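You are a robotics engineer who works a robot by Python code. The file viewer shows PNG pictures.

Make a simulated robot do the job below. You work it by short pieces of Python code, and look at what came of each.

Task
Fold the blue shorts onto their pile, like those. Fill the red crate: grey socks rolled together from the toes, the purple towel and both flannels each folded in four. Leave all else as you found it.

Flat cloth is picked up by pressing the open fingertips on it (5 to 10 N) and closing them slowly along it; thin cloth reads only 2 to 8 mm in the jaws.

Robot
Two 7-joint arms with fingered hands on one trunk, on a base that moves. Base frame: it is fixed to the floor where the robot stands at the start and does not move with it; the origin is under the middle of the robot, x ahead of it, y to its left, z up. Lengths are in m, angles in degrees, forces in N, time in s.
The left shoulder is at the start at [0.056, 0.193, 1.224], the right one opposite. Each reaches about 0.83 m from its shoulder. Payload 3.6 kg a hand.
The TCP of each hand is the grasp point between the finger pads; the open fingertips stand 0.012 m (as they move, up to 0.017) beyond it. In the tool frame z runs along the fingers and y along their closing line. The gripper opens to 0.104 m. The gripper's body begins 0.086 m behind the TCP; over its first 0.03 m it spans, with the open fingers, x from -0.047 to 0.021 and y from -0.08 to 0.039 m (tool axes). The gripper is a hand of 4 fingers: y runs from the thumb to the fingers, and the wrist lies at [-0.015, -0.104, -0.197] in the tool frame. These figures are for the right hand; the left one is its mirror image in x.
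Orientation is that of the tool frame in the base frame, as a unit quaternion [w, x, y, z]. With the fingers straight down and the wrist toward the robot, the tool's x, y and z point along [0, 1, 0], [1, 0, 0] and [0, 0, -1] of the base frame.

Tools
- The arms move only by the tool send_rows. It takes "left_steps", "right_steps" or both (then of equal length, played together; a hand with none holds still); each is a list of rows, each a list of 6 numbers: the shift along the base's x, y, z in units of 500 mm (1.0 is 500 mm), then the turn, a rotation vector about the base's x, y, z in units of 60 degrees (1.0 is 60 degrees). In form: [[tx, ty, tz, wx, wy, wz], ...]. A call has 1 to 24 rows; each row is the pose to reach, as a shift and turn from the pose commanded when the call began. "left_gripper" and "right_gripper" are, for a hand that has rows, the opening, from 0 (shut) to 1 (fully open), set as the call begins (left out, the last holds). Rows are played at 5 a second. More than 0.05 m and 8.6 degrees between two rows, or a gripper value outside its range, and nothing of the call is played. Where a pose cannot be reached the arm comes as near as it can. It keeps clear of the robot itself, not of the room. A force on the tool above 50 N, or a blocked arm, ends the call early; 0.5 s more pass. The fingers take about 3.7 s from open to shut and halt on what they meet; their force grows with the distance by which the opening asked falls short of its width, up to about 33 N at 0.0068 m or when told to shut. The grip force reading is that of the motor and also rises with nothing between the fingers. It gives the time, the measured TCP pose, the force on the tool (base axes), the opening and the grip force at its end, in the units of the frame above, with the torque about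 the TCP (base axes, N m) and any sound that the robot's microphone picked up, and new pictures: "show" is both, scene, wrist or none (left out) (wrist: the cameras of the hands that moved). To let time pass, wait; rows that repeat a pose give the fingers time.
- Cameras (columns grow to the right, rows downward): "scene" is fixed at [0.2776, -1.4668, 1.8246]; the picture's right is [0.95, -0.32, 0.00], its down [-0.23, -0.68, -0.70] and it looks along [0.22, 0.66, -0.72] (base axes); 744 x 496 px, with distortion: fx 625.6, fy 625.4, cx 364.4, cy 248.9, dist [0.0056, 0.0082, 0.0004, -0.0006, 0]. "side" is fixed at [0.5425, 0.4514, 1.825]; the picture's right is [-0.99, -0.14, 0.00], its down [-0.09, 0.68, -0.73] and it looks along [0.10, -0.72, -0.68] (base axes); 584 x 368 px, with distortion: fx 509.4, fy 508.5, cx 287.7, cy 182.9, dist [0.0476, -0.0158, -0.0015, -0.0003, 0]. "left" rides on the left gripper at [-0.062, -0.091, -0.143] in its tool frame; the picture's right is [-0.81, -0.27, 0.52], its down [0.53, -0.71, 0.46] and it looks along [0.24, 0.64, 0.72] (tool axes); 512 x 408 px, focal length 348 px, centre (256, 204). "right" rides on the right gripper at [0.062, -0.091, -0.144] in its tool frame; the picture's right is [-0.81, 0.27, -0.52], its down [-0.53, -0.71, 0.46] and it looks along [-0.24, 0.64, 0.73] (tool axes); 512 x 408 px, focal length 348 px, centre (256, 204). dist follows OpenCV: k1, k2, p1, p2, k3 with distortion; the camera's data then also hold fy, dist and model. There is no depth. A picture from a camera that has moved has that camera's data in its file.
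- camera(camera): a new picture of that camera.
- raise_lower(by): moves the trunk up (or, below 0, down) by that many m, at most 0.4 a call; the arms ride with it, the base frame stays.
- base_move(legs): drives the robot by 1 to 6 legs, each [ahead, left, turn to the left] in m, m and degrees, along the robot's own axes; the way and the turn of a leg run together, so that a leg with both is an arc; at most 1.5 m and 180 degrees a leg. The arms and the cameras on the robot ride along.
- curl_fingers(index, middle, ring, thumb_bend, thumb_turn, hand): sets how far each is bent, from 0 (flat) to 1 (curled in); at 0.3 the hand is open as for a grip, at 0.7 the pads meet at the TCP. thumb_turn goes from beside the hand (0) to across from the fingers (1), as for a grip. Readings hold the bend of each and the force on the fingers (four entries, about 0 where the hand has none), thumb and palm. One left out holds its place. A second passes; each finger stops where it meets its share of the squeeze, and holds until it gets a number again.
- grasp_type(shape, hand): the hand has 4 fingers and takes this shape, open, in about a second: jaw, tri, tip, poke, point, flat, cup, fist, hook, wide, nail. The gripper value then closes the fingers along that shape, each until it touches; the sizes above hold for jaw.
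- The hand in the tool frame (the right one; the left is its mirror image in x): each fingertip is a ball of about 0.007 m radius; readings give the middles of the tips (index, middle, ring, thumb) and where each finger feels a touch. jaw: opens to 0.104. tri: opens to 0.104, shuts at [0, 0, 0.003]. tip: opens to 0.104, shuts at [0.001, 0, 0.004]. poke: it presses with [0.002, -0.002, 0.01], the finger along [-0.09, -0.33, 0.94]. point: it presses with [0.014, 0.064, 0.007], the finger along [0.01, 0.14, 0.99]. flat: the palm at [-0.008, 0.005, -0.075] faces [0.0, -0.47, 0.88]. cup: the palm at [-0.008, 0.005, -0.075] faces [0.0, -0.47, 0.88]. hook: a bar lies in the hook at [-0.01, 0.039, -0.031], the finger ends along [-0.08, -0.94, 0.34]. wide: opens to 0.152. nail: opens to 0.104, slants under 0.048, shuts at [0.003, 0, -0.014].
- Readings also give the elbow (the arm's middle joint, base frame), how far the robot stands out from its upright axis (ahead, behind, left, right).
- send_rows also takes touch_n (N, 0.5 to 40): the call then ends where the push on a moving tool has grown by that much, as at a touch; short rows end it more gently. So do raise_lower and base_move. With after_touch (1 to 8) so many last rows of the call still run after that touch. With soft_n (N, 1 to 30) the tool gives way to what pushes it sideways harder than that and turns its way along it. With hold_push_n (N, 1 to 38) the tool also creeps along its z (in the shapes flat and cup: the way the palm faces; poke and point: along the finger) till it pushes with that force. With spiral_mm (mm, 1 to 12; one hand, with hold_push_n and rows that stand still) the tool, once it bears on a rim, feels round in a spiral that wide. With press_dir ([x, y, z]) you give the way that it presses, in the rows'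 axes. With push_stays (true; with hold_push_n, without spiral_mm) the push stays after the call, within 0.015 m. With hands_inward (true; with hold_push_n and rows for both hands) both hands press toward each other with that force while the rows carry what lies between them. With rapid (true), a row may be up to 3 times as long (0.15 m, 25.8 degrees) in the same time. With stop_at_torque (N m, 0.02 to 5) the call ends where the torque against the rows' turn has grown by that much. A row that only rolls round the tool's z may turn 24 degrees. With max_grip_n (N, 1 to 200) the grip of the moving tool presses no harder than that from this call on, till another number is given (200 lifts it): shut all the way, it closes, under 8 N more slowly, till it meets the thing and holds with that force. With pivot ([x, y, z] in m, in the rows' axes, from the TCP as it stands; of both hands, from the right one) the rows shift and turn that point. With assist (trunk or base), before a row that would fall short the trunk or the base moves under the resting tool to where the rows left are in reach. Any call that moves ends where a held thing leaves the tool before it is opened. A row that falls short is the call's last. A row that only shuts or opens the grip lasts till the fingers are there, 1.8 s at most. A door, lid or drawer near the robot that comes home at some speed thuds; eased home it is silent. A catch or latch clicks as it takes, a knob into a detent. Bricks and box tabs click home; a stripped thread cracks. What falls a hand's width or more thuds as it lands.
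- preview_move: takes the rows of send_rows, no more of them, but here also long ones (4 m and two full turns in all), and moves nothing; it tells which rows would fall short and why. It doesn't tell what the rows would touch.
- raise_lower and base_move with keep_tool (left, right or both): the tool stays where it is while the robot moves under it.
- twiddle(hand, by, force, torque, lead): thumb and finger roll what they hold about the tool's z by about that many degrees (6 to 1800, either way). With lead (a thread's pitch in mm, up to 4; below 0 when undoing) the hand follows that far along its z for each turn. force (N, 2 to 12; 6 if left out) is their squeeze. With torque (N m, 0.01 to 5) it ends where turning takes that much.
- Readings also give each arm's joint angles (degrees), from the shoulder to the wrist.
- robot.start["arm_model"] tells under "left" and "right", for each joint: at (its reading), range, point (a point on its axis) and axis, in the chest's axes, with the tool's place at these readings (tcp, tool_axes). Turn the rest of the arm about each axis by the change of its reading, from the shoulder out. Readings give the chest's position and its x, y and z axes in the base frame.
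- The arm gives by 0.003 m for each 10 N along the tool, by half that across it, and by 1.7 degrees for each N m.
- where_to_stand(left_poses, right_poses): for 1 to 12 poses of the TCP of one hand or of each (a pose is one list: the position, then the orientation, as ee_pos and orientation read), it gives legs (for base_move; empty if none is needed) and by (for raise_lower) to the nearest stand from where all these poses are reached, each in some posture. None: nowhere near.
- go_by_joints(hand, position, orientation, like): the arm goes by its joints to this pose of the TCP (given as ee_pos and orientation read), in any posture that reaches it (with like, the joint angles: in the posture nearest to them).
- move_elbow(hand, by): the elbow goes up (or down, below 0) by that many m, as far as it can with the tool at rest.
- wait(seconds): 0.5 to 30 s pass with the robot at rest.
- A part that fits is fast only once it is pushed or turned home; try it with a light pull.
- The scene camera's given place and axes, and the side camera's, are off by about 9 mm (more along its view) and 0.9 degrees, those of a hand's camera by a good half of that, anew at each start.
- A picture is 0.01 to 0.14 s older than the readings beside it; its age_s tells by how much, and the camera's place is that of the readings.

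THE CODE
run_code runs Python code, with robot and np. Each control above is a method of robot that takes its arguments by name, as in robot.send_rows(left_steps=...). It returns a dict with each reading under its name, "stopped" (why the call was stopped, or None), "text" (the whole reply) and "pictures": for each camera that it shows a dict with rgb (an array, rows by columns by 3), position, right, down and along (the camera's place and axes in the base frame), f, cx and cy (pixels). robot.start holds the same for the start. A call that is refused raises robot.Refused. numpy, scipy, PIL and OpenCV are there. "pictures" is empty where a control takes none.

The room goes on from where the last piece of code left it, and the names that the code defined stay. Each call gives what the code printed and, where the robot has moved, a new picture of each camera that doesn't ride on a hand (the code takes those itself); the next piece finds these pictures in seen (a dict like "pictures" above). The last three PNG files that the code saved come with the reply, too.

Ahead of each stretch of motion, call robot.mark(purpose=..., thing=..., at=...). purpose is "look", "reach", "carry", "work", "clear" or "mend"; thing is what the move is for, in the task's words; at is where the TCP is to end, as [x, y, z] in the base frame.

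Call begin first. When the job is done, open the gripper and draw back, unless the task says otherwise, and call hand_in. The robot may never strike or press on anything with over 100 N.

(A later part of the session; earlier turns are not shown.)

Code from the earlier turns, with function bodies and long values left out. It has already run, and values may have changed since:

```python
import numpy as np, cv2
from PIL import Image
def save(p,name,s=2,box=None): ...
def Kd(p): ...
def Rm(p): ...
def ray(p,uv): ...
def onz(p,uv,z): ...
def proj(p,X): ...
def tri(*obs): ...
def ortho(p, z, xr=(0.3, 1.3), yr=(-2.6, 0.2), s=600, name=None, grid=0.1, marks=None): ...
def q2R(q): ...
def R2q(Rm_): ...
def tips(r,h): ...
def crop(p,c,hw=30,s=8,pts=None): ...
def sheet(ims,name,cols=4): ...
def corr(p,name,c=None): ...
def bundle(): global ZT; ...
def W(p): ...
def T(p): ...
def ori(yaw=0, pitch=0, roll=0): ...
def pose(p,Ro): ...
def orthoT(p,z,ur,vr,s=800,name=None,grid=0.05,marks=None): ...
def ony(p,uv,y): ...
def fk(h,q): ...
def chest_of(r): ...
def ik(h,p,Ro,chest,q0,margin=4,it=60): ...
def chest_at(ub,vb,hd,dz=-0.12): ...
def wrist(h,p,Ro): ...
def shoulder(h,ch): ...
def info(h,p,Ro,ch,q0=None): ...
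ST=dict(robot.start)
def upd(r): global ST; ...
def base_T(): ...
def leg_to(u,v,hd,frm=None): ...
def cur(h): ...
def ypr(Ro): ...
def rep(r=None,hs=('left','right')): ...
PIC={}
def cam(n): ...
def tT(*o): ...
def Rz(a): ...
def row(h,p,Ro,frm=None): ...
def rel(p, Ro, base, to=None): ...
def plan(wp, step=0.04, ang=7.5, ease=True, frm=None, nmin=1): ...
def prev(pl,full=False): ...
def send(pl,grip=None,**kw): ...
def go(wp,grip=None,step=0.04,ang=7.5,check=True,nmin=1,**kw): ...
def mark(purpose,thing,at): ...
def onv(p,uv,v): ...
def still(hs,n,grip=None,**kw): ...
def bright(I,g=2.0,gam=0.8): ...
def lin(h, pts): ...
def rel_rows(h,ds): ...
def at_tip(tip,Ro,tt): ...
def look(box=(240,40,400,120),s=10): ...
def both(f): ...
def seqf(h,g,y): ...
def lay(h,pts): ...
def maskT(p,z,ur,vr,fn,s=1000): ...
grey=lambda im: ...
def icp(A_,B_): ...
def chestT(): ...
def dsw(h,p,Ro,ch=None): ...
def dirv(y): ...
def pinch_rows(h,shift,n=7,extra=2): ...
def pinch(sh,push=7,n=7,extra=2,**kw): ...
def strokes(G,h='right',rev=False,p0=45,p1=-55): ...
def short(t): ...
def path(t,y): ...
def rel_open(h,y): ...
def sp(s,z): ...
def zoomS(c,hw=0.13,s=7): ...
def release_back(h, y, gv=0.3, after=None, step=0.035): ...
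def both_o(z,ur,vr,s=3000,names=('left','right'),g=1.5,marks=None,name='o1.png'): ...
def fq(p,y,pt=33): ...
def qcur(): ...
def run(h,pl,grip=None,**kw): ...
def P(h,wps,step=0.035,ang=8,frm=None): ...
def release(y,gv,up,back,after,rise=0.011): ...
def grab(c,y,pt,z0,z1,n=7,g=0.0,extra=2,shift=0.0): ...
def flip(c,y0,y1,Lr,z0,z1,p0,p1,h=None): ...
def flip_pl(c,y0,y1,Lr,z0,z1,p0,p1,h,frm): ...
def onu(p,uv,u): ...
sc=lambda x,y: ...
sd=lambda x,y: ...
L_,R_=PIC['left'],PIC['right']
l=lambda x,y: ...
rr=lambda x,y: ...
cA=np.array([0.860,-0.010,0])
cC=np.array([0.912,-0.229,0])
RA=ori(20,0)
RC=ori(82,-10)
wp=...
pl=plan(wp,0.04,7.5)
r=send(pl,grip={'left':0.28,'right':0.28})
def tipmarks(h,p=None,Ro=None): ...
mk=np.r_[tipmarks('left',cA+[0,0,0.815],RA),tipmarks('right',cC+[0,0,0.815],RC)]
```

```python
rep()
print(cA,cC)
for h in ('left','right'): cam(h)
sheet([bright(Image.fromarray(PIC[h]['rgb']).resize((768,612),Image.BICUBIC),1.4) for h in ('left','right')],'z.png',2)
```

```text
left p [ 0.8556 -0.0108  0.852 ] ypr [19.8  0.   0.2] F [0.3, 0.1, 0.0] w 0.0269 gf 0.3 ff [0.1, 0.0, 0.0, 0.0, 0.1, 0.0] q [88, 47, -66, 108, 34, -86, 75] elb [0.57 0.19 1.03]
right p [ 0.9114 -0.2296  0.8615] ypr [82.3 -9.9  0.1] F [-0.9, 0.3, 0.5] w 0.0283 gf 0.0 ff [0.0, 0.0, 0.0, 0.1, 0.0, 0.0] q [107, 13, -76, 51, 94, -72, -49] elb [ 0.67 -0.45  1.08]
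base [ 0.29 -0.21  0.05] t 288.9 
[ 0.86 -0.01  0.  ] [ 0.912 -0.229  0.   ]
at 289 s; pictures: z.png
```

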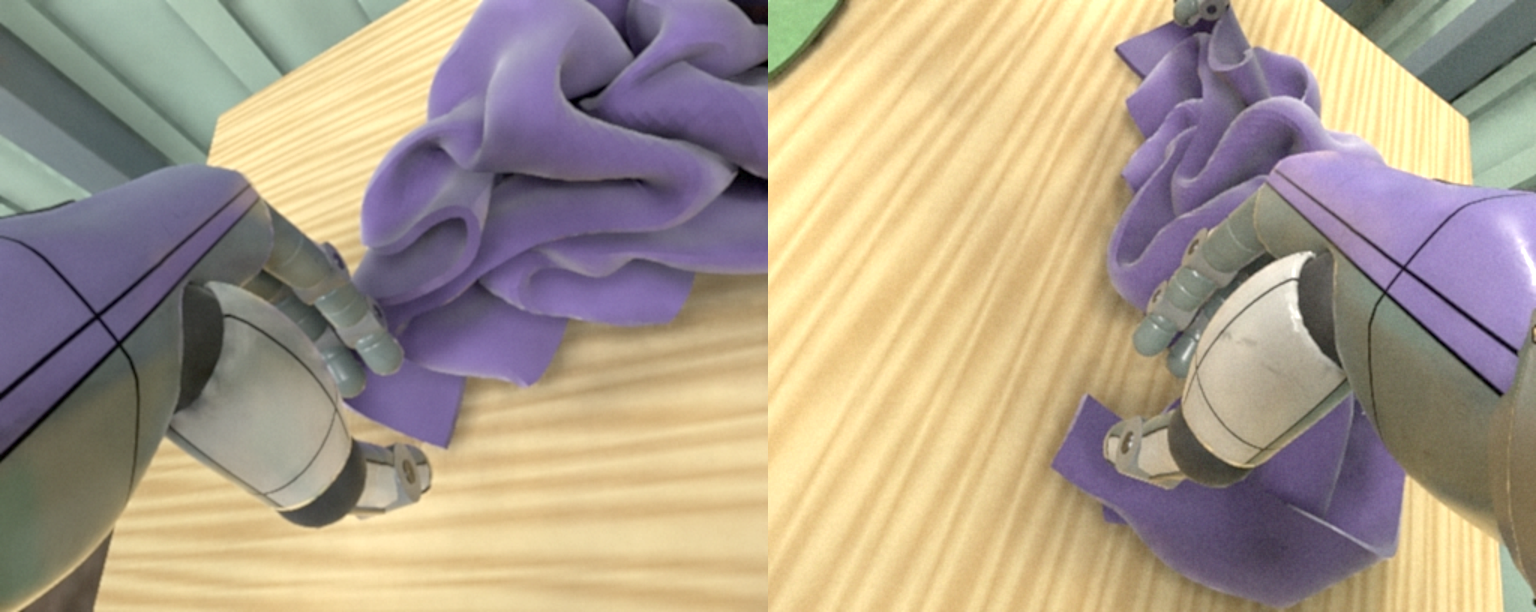

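```python
cA=np.array([0.8555,-0.0105,0]); cC=np.array([0.910,-0.2275,0]); RA=ori(20,3)
r=go({'left':[(cA+[-0.007,-0.001,0.828],RA),(cA+[0,0,0.8175],RA)],'right':[(cC+[0,0,0.835],RC),(cC+[0,0,0.8205],RC)]},step=0.014)
r=still(['left','right'],3,hold_push_n=6)
for h in ('left','right'): cam(h)
sheet([bright(Image.fromarray(PIC[h]['rgb']).resize((768,612),Image.BICUBIC),1.4) for h in ('left','right')],'z0.png',2)
r=pinch({'left':dirv(20)*0.004,'right':-dirv(82)*0.008},push=6,n=5,extra=2)
for h in ('left','right'): cam(h)
sheet([bright(Image.fromarray(PIC[h]['rgb']).resize((768,612),Image.BICUBIC),1.4) for h in ('left','right')],'z.png',2)
```

```text
left p [ 0.8562 -0.0106  0.8172] ypr [20.2  3.  -0.1] F [-0.6, 0.3, 0.3] w 0.0269 gf 0.1 ff [0.0, 0.0, 0.1, 0.0, 0.0, 0.0] q [84, 46, -68, 107, 26, -82, 78] elb [0.56 0.19 1.01]
right p [ 0.9104 -0.2274  0.8213] ypr [ 81.6 -10.    0.1] F [-0.8, 0.5, 0.4] w 0.0284 gf 0.1 ff [0.0, 0.0, 0.0, 0.1, 0.1, 0.1] q [103, 12, -76, 48, 92, -69, -51] elb [ 0.66 -0.44  1.06]
base [ 0.29 -0.21  0.05] t 290.3 
left p [ 0.8566 -0.0105  0.8141] ypr [20.2  3.2 -0.2] F [-1.0, 0.8, 5.7] w 0.0278 gf 0.0 ff [0.1, 0.0, 0.0, 0.1, 3.6, 0.1] q [84, 46, -68, 107, 26, -82, 78] elb [0.56 0.19 1.01]
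right p [ 0.9099 -0.228   0.8155] ypr [81.5 -9.9 -0. ] F [-0.7, 0.3, 2.7] w 0.0285 gf 0.0 ff [2.1, 0.1, 0.0, 0.0, 0.1, 0.1] q [103, 12, -76, 48, 92, -68, -52] elb [ 0.66 -0.44  1.06]
base [ 0.29 -0.21  0.05] t 291.4 
left p [ 0.8602 -0.0089  0.8141] ypr [20.2  3.4 -0.3] F [-0.4, 1.0, 5.2] w 0.0 gf 33.0 ff [0.0, 0.1, 0.1, 0.1, 0.1, 0.0] q [84, 46, -68, 106, 26, -81, 78] elb [0.56 0.19 1.01]
right p [ 0.9084 -0.2367  0.8142] ypr [ 81.5 -10.    0.1] F [-1.6, 0.1, 4.8] w 0.0 gf 32.8 ff [0.0, 0.0, 0.1, 0.0, 0.0, 0.0] q [102, 13, -76, 49, 91, -68, -52] elb [ 0.66 -0.45  1.06]
base [ 0.29 -0.21  0.05] t 293.3
at 294 s; pictures: scene, side, z0.png, z.png
```

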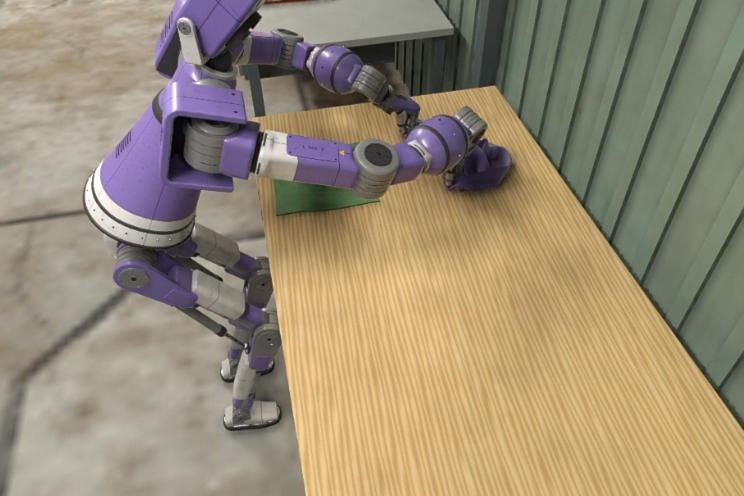

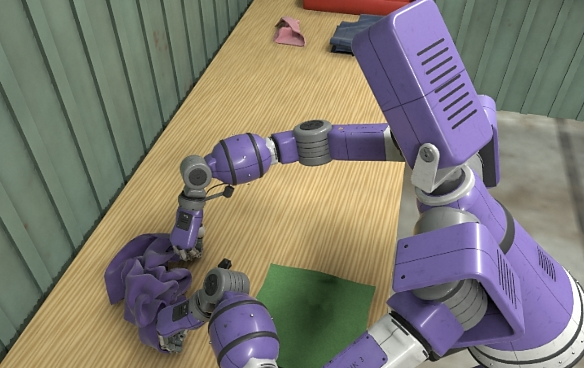

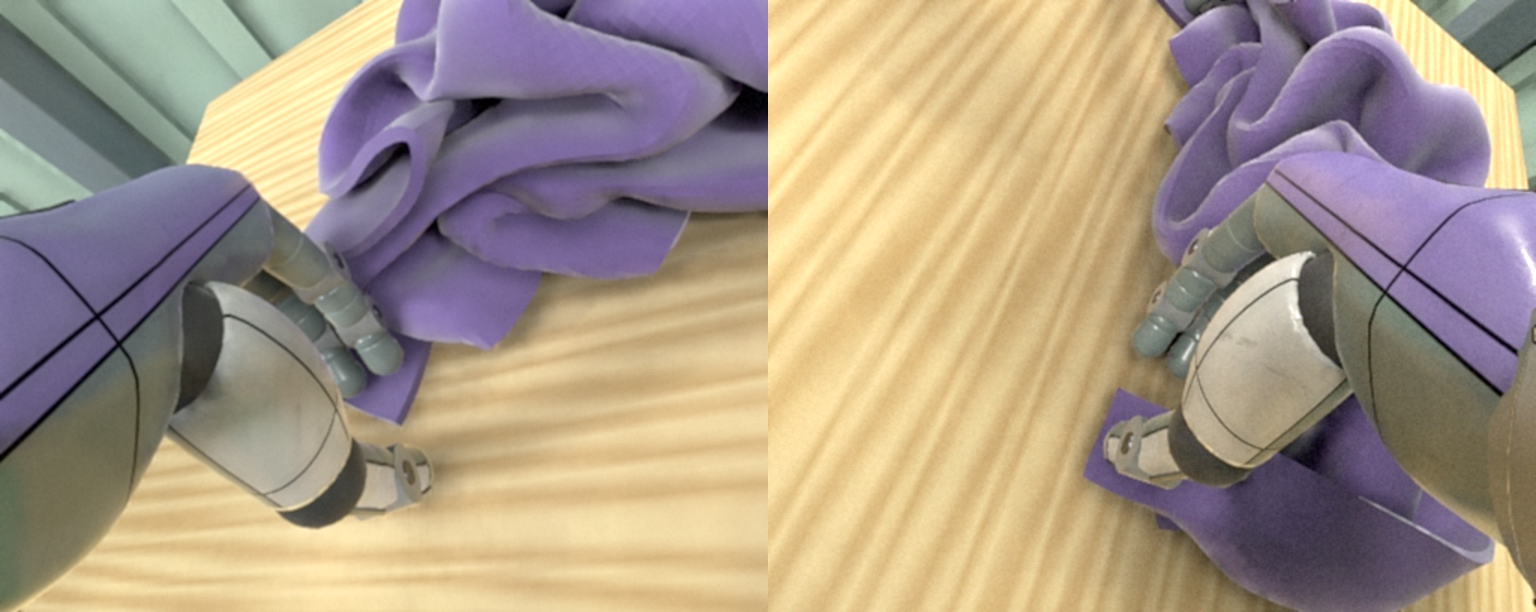

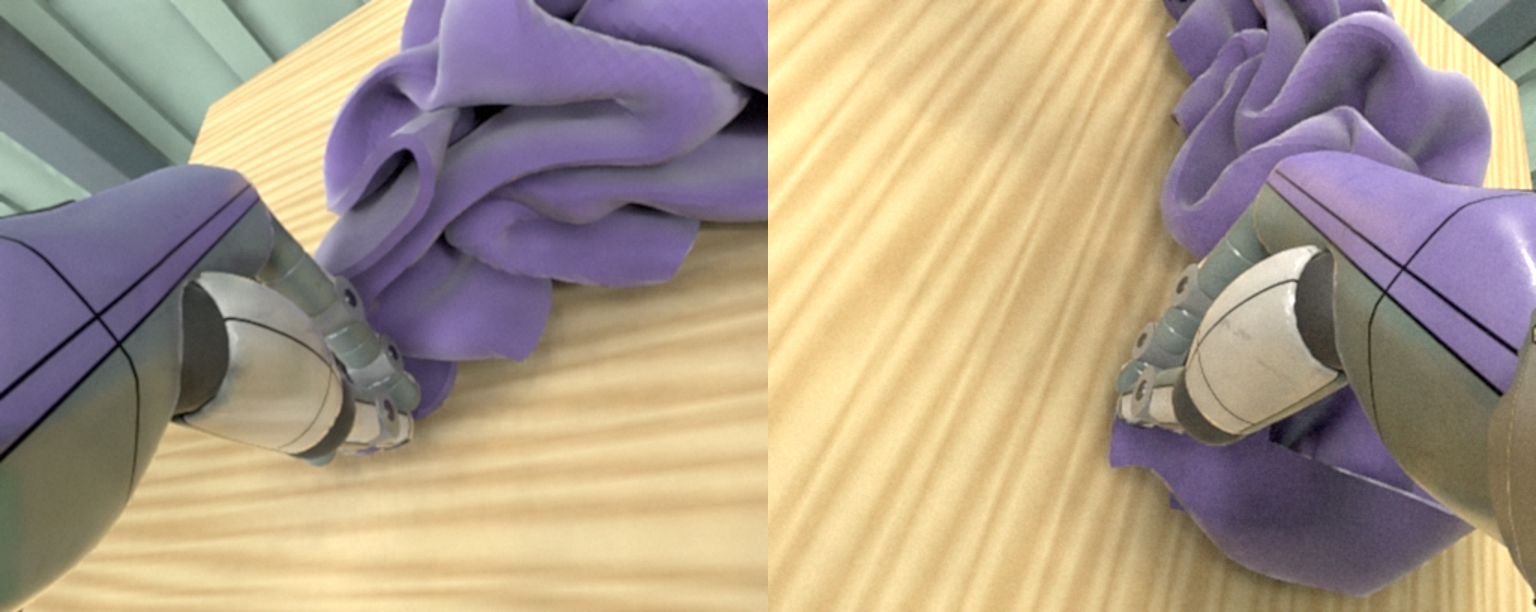

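```python
mark('work','purple towel',[0.82,-0.36,1.15])
r=go({'left':[(np.array([0.853,-0.005,0.85]),ori(17,3)),(np.array([0.84,0.015,0.92]),ori(0,3))],'right':[(np.array([0.903,-0.25,0.85]),ori(80,-8)),(np.array([0.87,-0.30,0.92]),ori(68,-3))]},step=0.022)
for h in ('left','right'): cam(h)
sheet([bright(Image.fromarray(PIC[h]['rgb']).resize((768,612),Image.BICUBIC),1.4) for h in ('left','right')],'z.png',2)
zoomS(np.array([0.93,-0.13,0.86]),0.28)
```

```text
left p [0.84   0.0154 0.9171] ypr [ 0.3  2.9 -0. ] F [0.0, 0.5, -0.2] w 0.0 gf 3.0 ff [0.0, 0.0, 0.0, 0.0, 0.0, 0.1] q [90, 59, -60, 116, 47, -75, 54] elb [0.53 0.24 1.07]
right p [ 0.871  -0.3003  0.9175] ypr [68.2 -3.1 -0.1] F [-0.3, 0.1, 0.0] w 0.0 gf 33.1 ff [0.0, 0.0, 0.0, 0.0, 0.0, 0.0] q [105, 37, -70, 84, 91, -68, -26] elb [ 0.62 -0.57  1.08]
base [ 0.29 -0.21  0.05] t 295.6
at 296 s; pictures: scene, side, z.png, zoom.png
```

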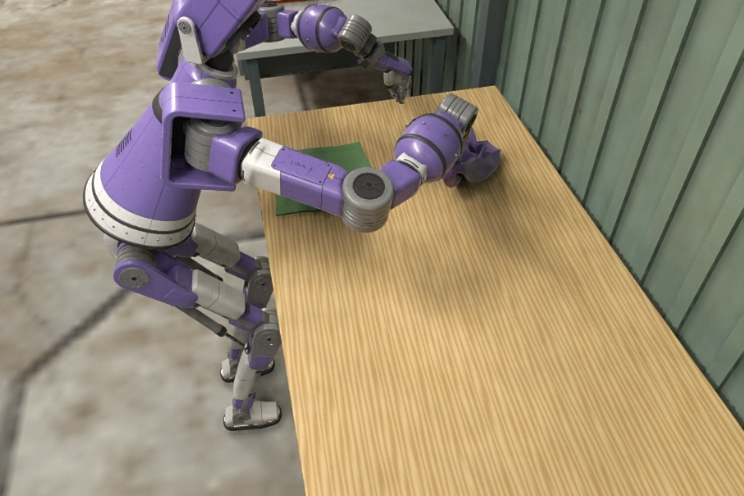

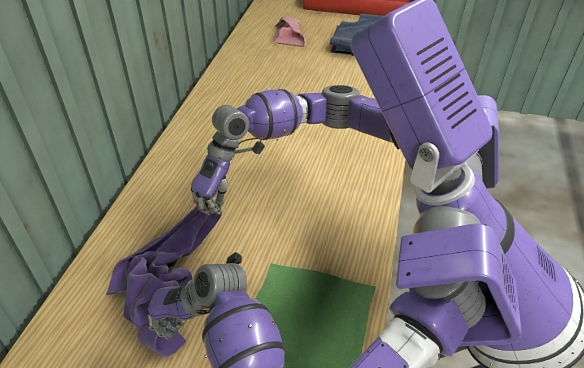

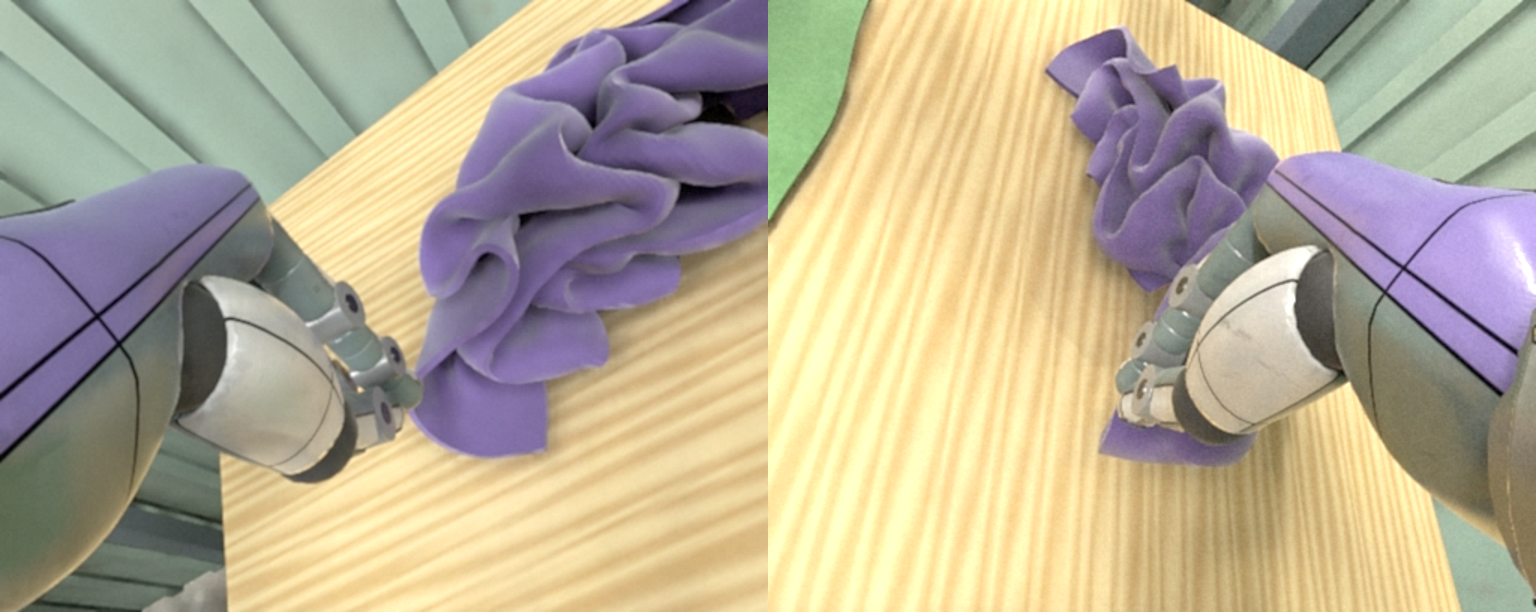

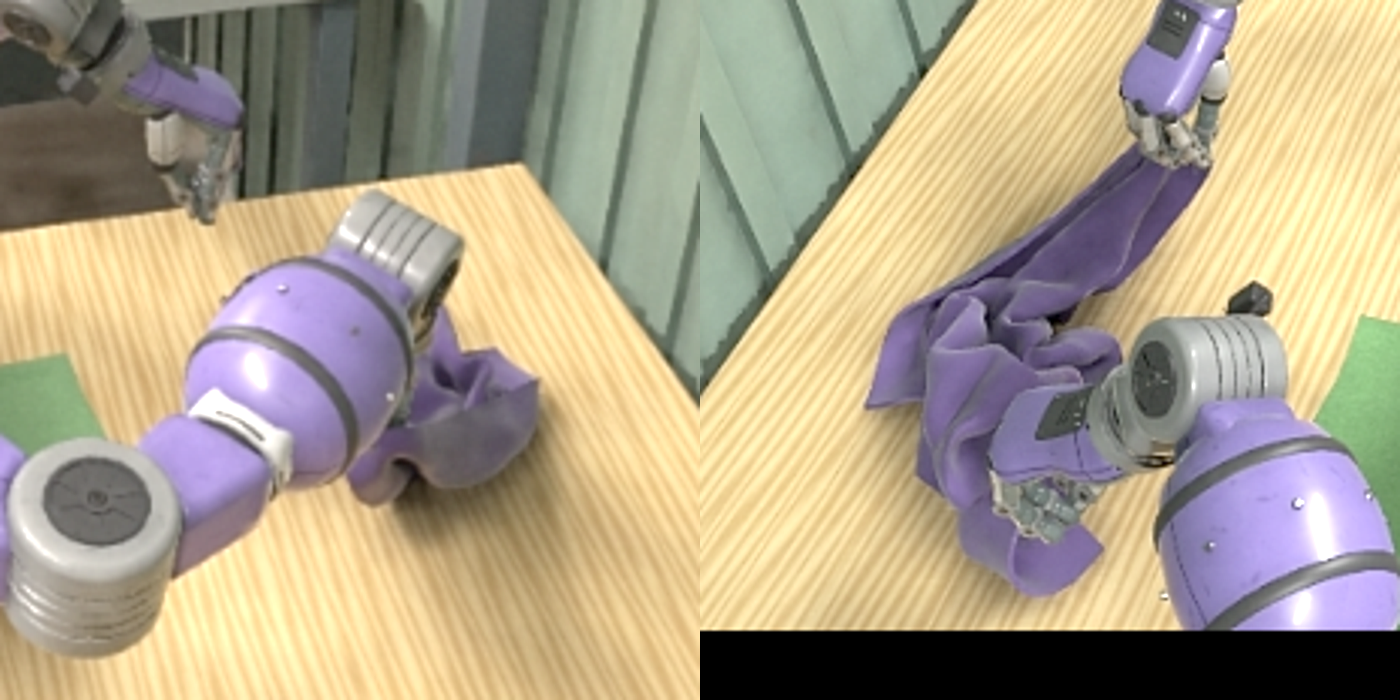

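```python
L_,R_=PIC['left'],PIC['right']
print(tT((L_,(547/1.5,450/1.5)),(R_,((1046-768)/1.5,72/1.5))))
sheet([bright(orthoT(PIC[h],0.806,(0.82,0.96),(-0.07,0.07),5000,grid=0.02),1.4) for h in ('left','right')],'o1.png',2)
```

```text
(array([ 0.8502, -0.012 ,  0.8012]), [[-1.6, -2.1], [-1.6, -0.0]])
at 296 s; pictures: o1.png
```

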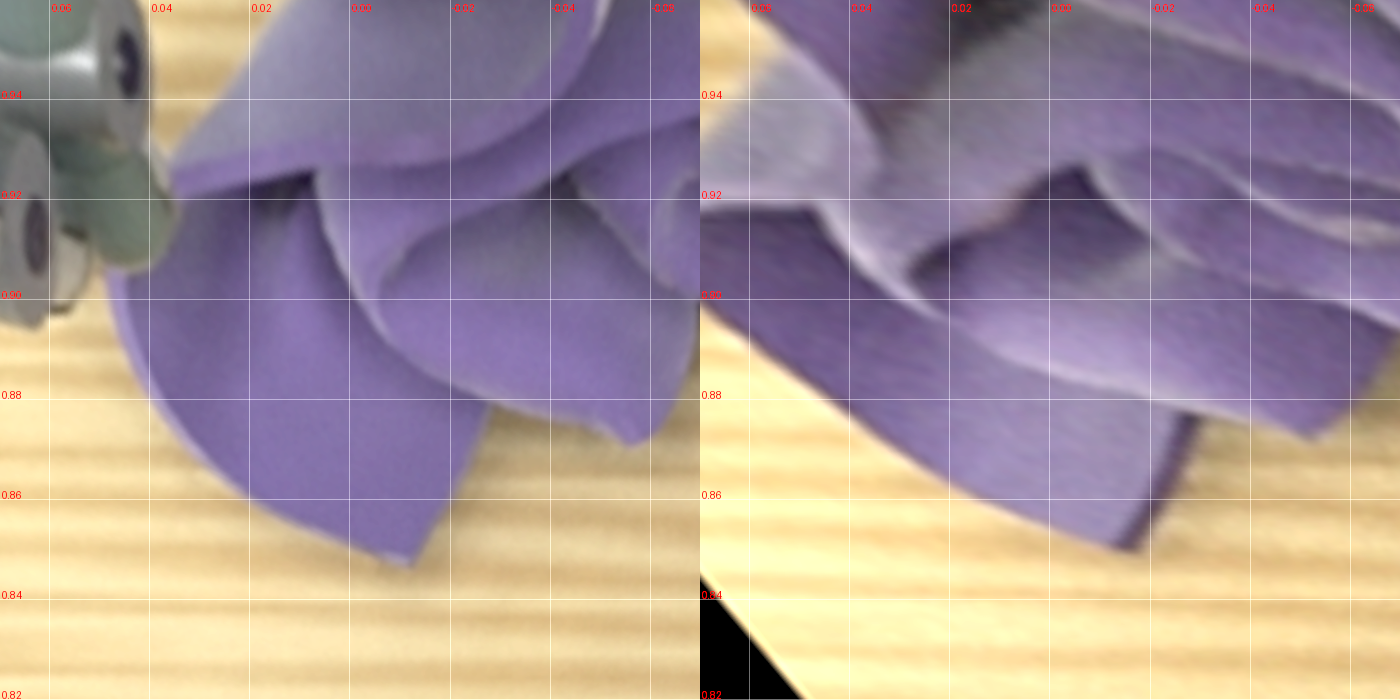

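```python
yA=30; RA=ori(yA,0); cA=np.array([0.848,-0.012,0])+dirv(32)*0.0265
print(cA)
mark('mend','purple towel',[cA[0],cA[1],0.815])
r=go({'left':[(cA+[-0.012,0.002,0.86],ori(22,0)),(cA+[-0.008,-0.001,0.832],RA),(cA+[0,0,0.8175],RA)]},grip={'left':0.24},step=0.018)
r=still(['left'],3,hold_push_n=8)
for h in ('left','right'): cam(h)
sheet([bright(Image.fromarray(PIC[h]['rgb']).resize((768,612),Image.BICUBIC),1.4) for h in ('left','right')],'z0.png',2)
r=pinch({'left':np.zeros(3)},push=8,n=5,extra=1)
for h in ('left','right'): cam(h)
sheet([bright(Image.fromarray(PIC[h]['rgb']).resize((768,612),Image.BICUBIC),1.4) for h in ('left','right')],'z.png',2)
```

```text
[0.8705 0.002  0.    ]
left p [0.8701 0.0017 0.817 ] ypr [29.7 -0.5 -0.1] F [-0.3, 0.0, 1.0] w 0.0242 gf 0.1 ff [0.0, 0.0, 0.0, 0.0, 0.0, 0.0] q [85, 43, -66, 100, 29, -87, 81] elb [0.57 0.17 1.01]
base [ 0.29 -0.21  0.05] t 297.6 
left p [0.8707 0.0024 0.8149] ypr [29.8 -0.2 -0.1] F [-0.7, 0.8, 6.6] w 0.0245 gf 0.1 ff [0.1, 0.0, 0.0, 0.0, 0.0, 0.1] q [85, 43, -66, 100, 29, -87, 81] elb [0.57 0.17 1.01]
base [ 0.29 -0.21  0.05] t 298.7 
left p [0.8713 0.002  0.8143] ypr [29.7 -0.2 -0.1] F [-0.3, 0.3, 9.0] w 0.0 gf 33.4 ff [0.0, 0.0, 0.1, 0.0, 0.0, 0.1] q [85, 42, -66, 100, 29, -87, 81] elb [0.57 0.17 1.01]
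base [ 0.29 -0.21  0.05] t 301.9
at 302 s; pictures: scene, side, z0.png, z.png
```

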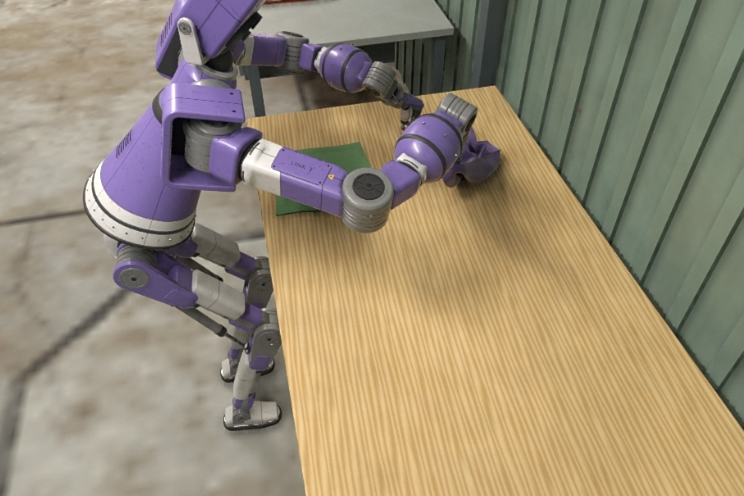

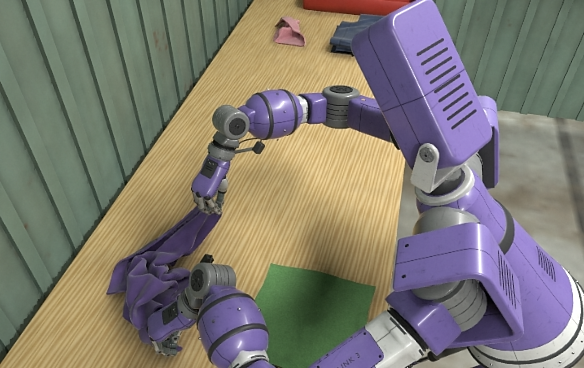

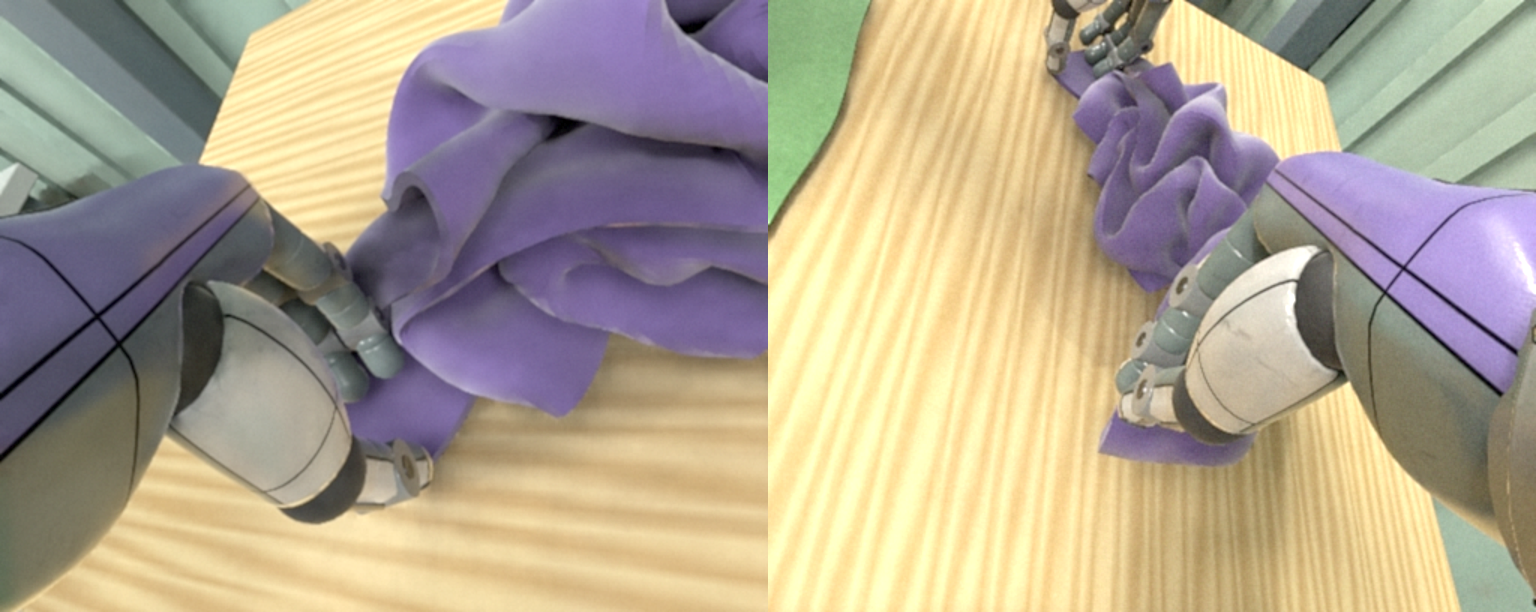

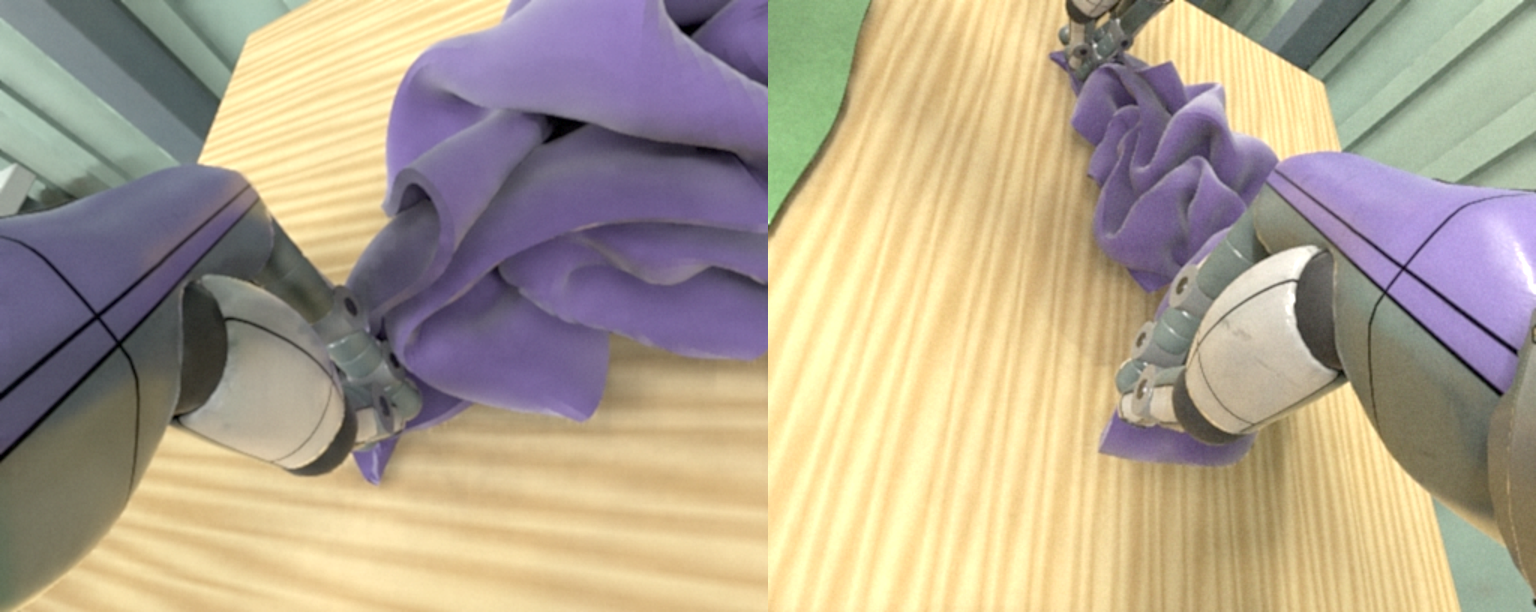

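```python
mark('work','purple towel',[0.82,0.05,1.15])
r=go({'left':[(np.array([0.862,0.003,0.85]),ori(25,0)),(np.array([0.84,0.02,0.92]),ori(3,0))]},step=0.022)
for h in ('left','right'): cam(h)
sheet([bright(Image.fromarray(PIC[h]['rgb']).resize((768,612),Image.BICUBIC),1.4) for h in ('left','right')],'z.png',2)
```

```text
left p [0.8393 0.02   0.9161] ypr [ 2.8 -0.1  0.4] F [-0.1, 0.3, -0.3] w 0.0 gf 3.3 ff [0.0, 0.0, 0.0, 0.0, 0.0, 0.1] q [92, 58, -60, 114, 49, -79, 54] elb [0.53 0.23 1.07]
base [ 0.29 -0.21  0.05] t 303.8
at 304 s; pictures: scene, side, z.png
```

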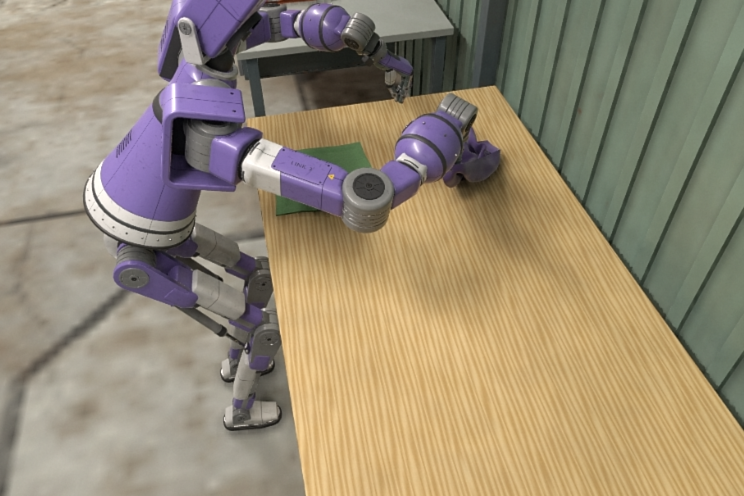

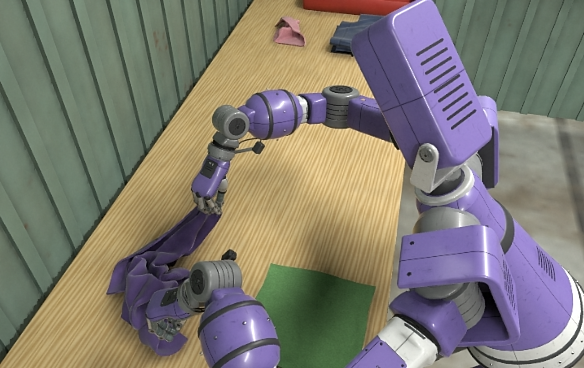

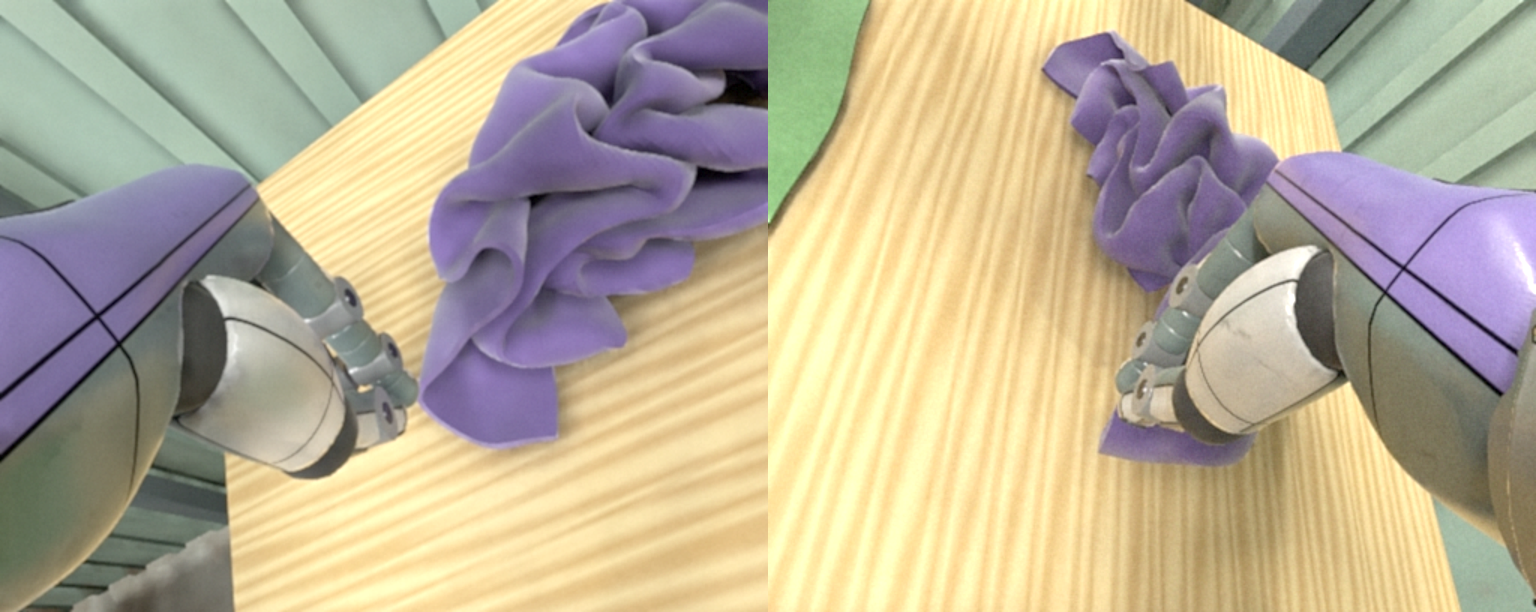

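```python
L_,R_=PIC['left'],PIC['right']
bright(Image.fromarray(L_['rgb']).crop((260,190,400,320)).resize((980,910),Image.LANCZOS),1.5).save('z.png')
bright(Image.fromarray(R_['rgb']).crop((175,10,275,90)).resize((1000,800),Image.LANCZOS),1.6).save('z2.png')
S_=cam('side'); bright(Image.fromarray(S_['rgb']).crop((125,305,200,368)).resize((975,819),Image.LANCZOS),1.6).save('z3.png')
```

```text
at 304 s; pictures: z.png, z2.png, z3.png
```

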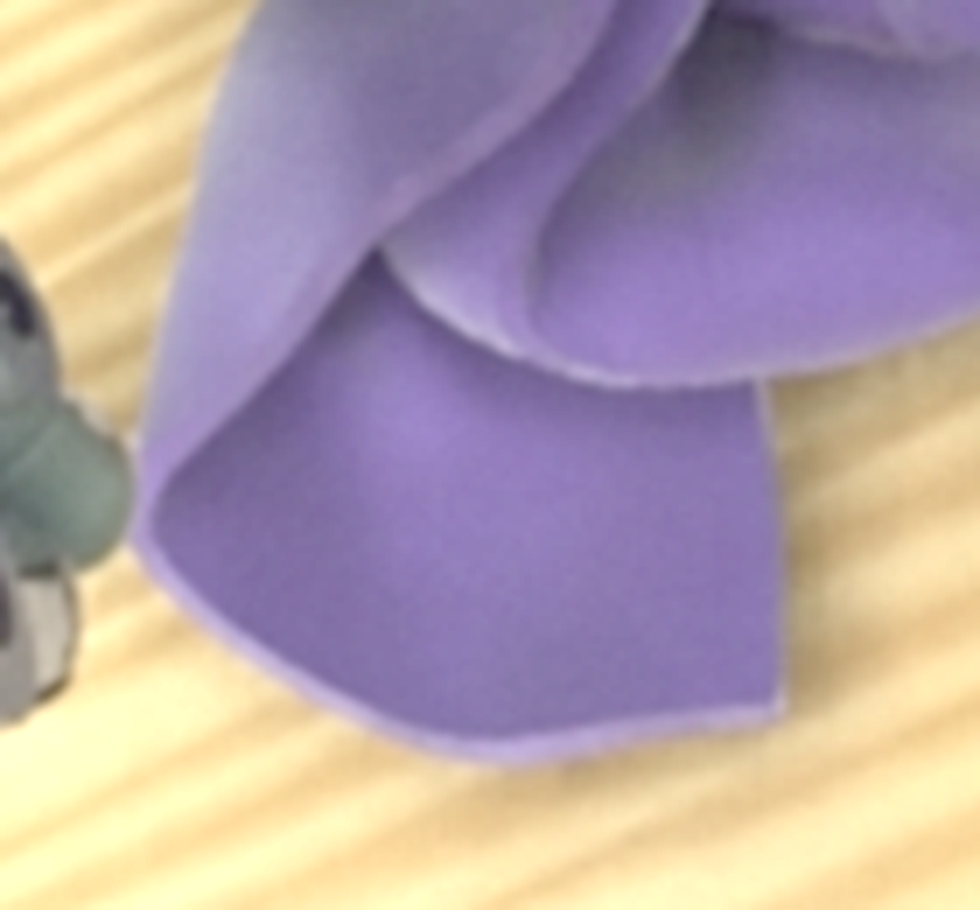

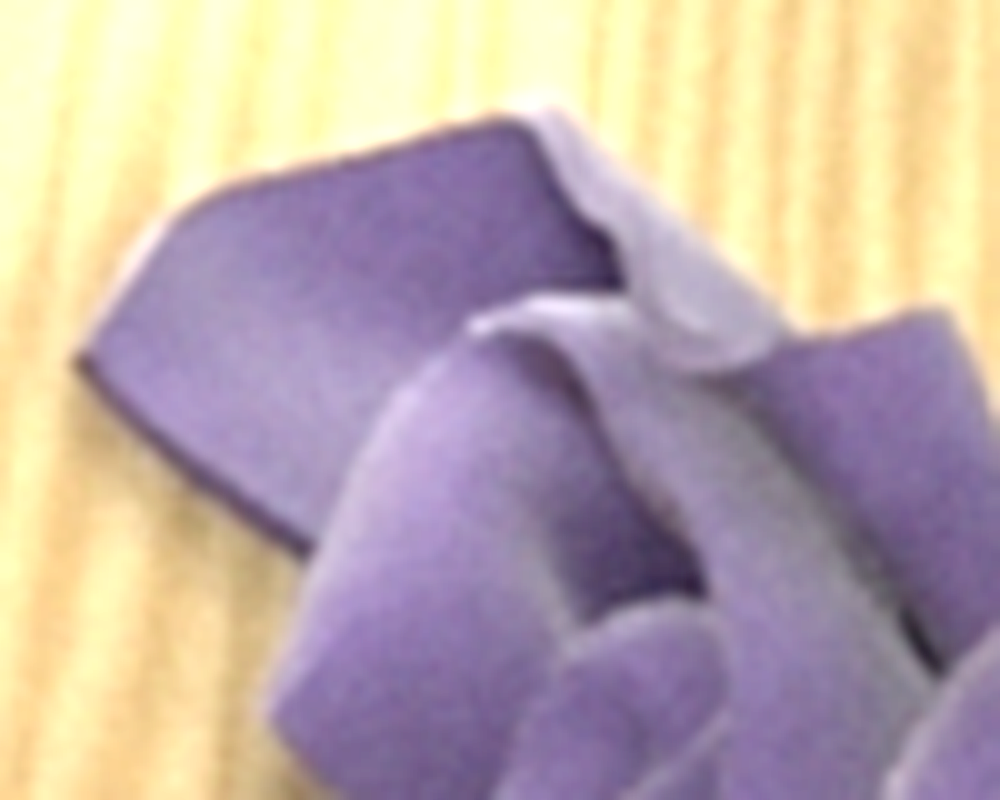

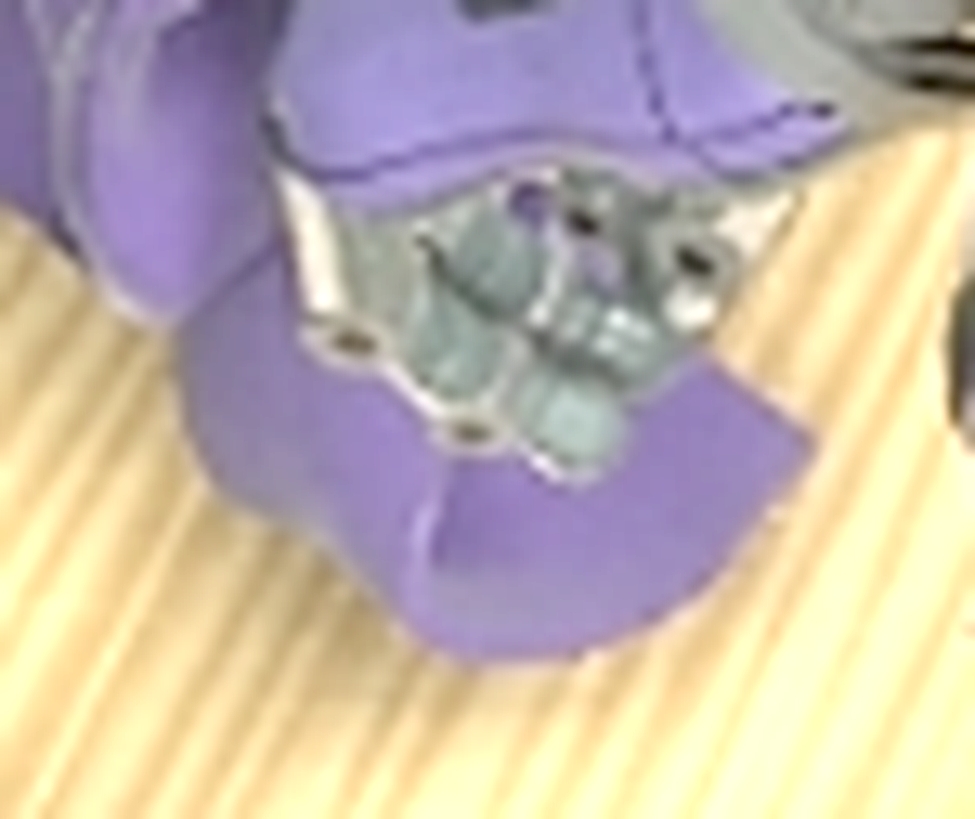

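```python
l=lambda x,y:(L_,(260+x/7-0.5,190+y/7-0.5)); rr=lambda x,y:(R_,(175+x/10-0.5,10+y/10-0.5)); s3=lambda x,y:(S_,(125+x/13-0.5,305+y/13-0.5))
print('A',tT(l(783,708),rr(80,355)),tT(l(783,708),rr(80,355),s3(818,440)))
print('A2',tT(l(480,752),rr(200,198)))
print('A4',tT(l(140,525),rr(530,115)))
for q in ((240,640),(330,700)):
    print([ (x,tT(l(*q),rr(x,198-(x-200)*0.27))) for x in (280,350,420)])
print('lobe',tT(l(385,250),rr(540,300)), tT(l(520,350),rr(470,325)))
```

```text
A (array([ 0.8456, -0.015 ,  0.8064]), [[-0.8, -1.2], [-0.9, -0.1]]) (array([ 0.8453, -0.0162,  0.8081]), [[0.4, -2.2], [-0.7, -0.6], [0.0, 0.4]])
A2 (array([0.8554, 0.0158, 0.8098]), [[-1.5, -2.4], [-1.7, -0.1]])
A4 (array([0.8912, 0.0392, 0.8241]), [[-1.2, -1.8], [-1.4, 0.1]])
[(280, (array([0.8732, 0.0361, 0.8074]), [[3.8, 5.5], [4.3, -0.3]])), (350, (array([0.8759, 0.0359, 0.8116]), [[0.6, 1.0], [0.7, -0.0]])), (420, (array([0.8784, 0.0354, 0.8162]), [[-2.3, -3.8], [-2.8, 0.0]]))]
[(280, (array([0.8671, 0.0295, 0.8086]), [[-0.2, -0.3], [-0.2, -0.0]])), (350, (array([0.8695, 0.0288, 0.8136]), [[-3.1, -5.1], [-3.8, -0.1]])), (420, (array([0.8717, 0.0278, 0.8189]), [[-5.7, -10.2], [-7.3, -0.4]]))]
lobe (array([ 0.8949, -0.0032,  0.8334]), [[3.0, 3.9], [3.2, -0.4]]) (array([ 0.8838, -0.0101,  0.8285]), [[-0.5, -0.7], [-0.5, 0.0]])
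at 304 s; pictures: none, as the robot has not moved
```

```python
yA=-35; RA=ori(yA,2); cA=np.array([0.8595,0.0205,0])
mark('mend','purple towel',[cA[0],cA[1],0.815])
r=go({'left':[(cA+[-0.010,0.002,0.855],ori(-26,2)),(cA+[-0.006,0.001,0.832],RA),(cA+[0,0,0.8175],RA)]},grip={'left':0.36},step=0.02)
r=still(['left'],3,hold_push_n=6)
for h in ('left','right'): cam(h)
sheet([bright(Image.fromarray(PIC['left']['rgb']).crop((180,150,420,370)).resize((840,770),Image.BICUBIC),1.5),bright(Image.fromarray(PIC['right']['rgb']).crop((165,0,275,100)).resize((847,770),Image.LANCZOS),1.6)],'z0.png',2)
```

```text
left p [0.8593 0.0207 0.8168] ypr [-35.1   2.   -0.3] F [0.1, 0.4, 0.4] w 0.0392 gf 0.1 ff [0.0, 0.0, 0.0, 0.0, 0.0, 0.1] q [83, 58, -63, 95, 73, -47, -3] elb [0.52 0.23 1.04]
base [ 0.29 -0.21  0.05] t 305.7 
left p [0.8598 0.0203 0.814 ] ypr [-35.1   2.2  -0.2] F [-0.1, 0.5, 4.3] w 0.0393 gf 0.1 ff [0.0, 0.0, 0.1, 0.0, 0.1, 0.0] q [83, 57, -63, 94, 73, -47, -3] elb [0.52 0.23 1.04]
base [ 0.29 -0.21  0.05] t 306.5
at 307 s; pictures: scene, side, z0.png
```

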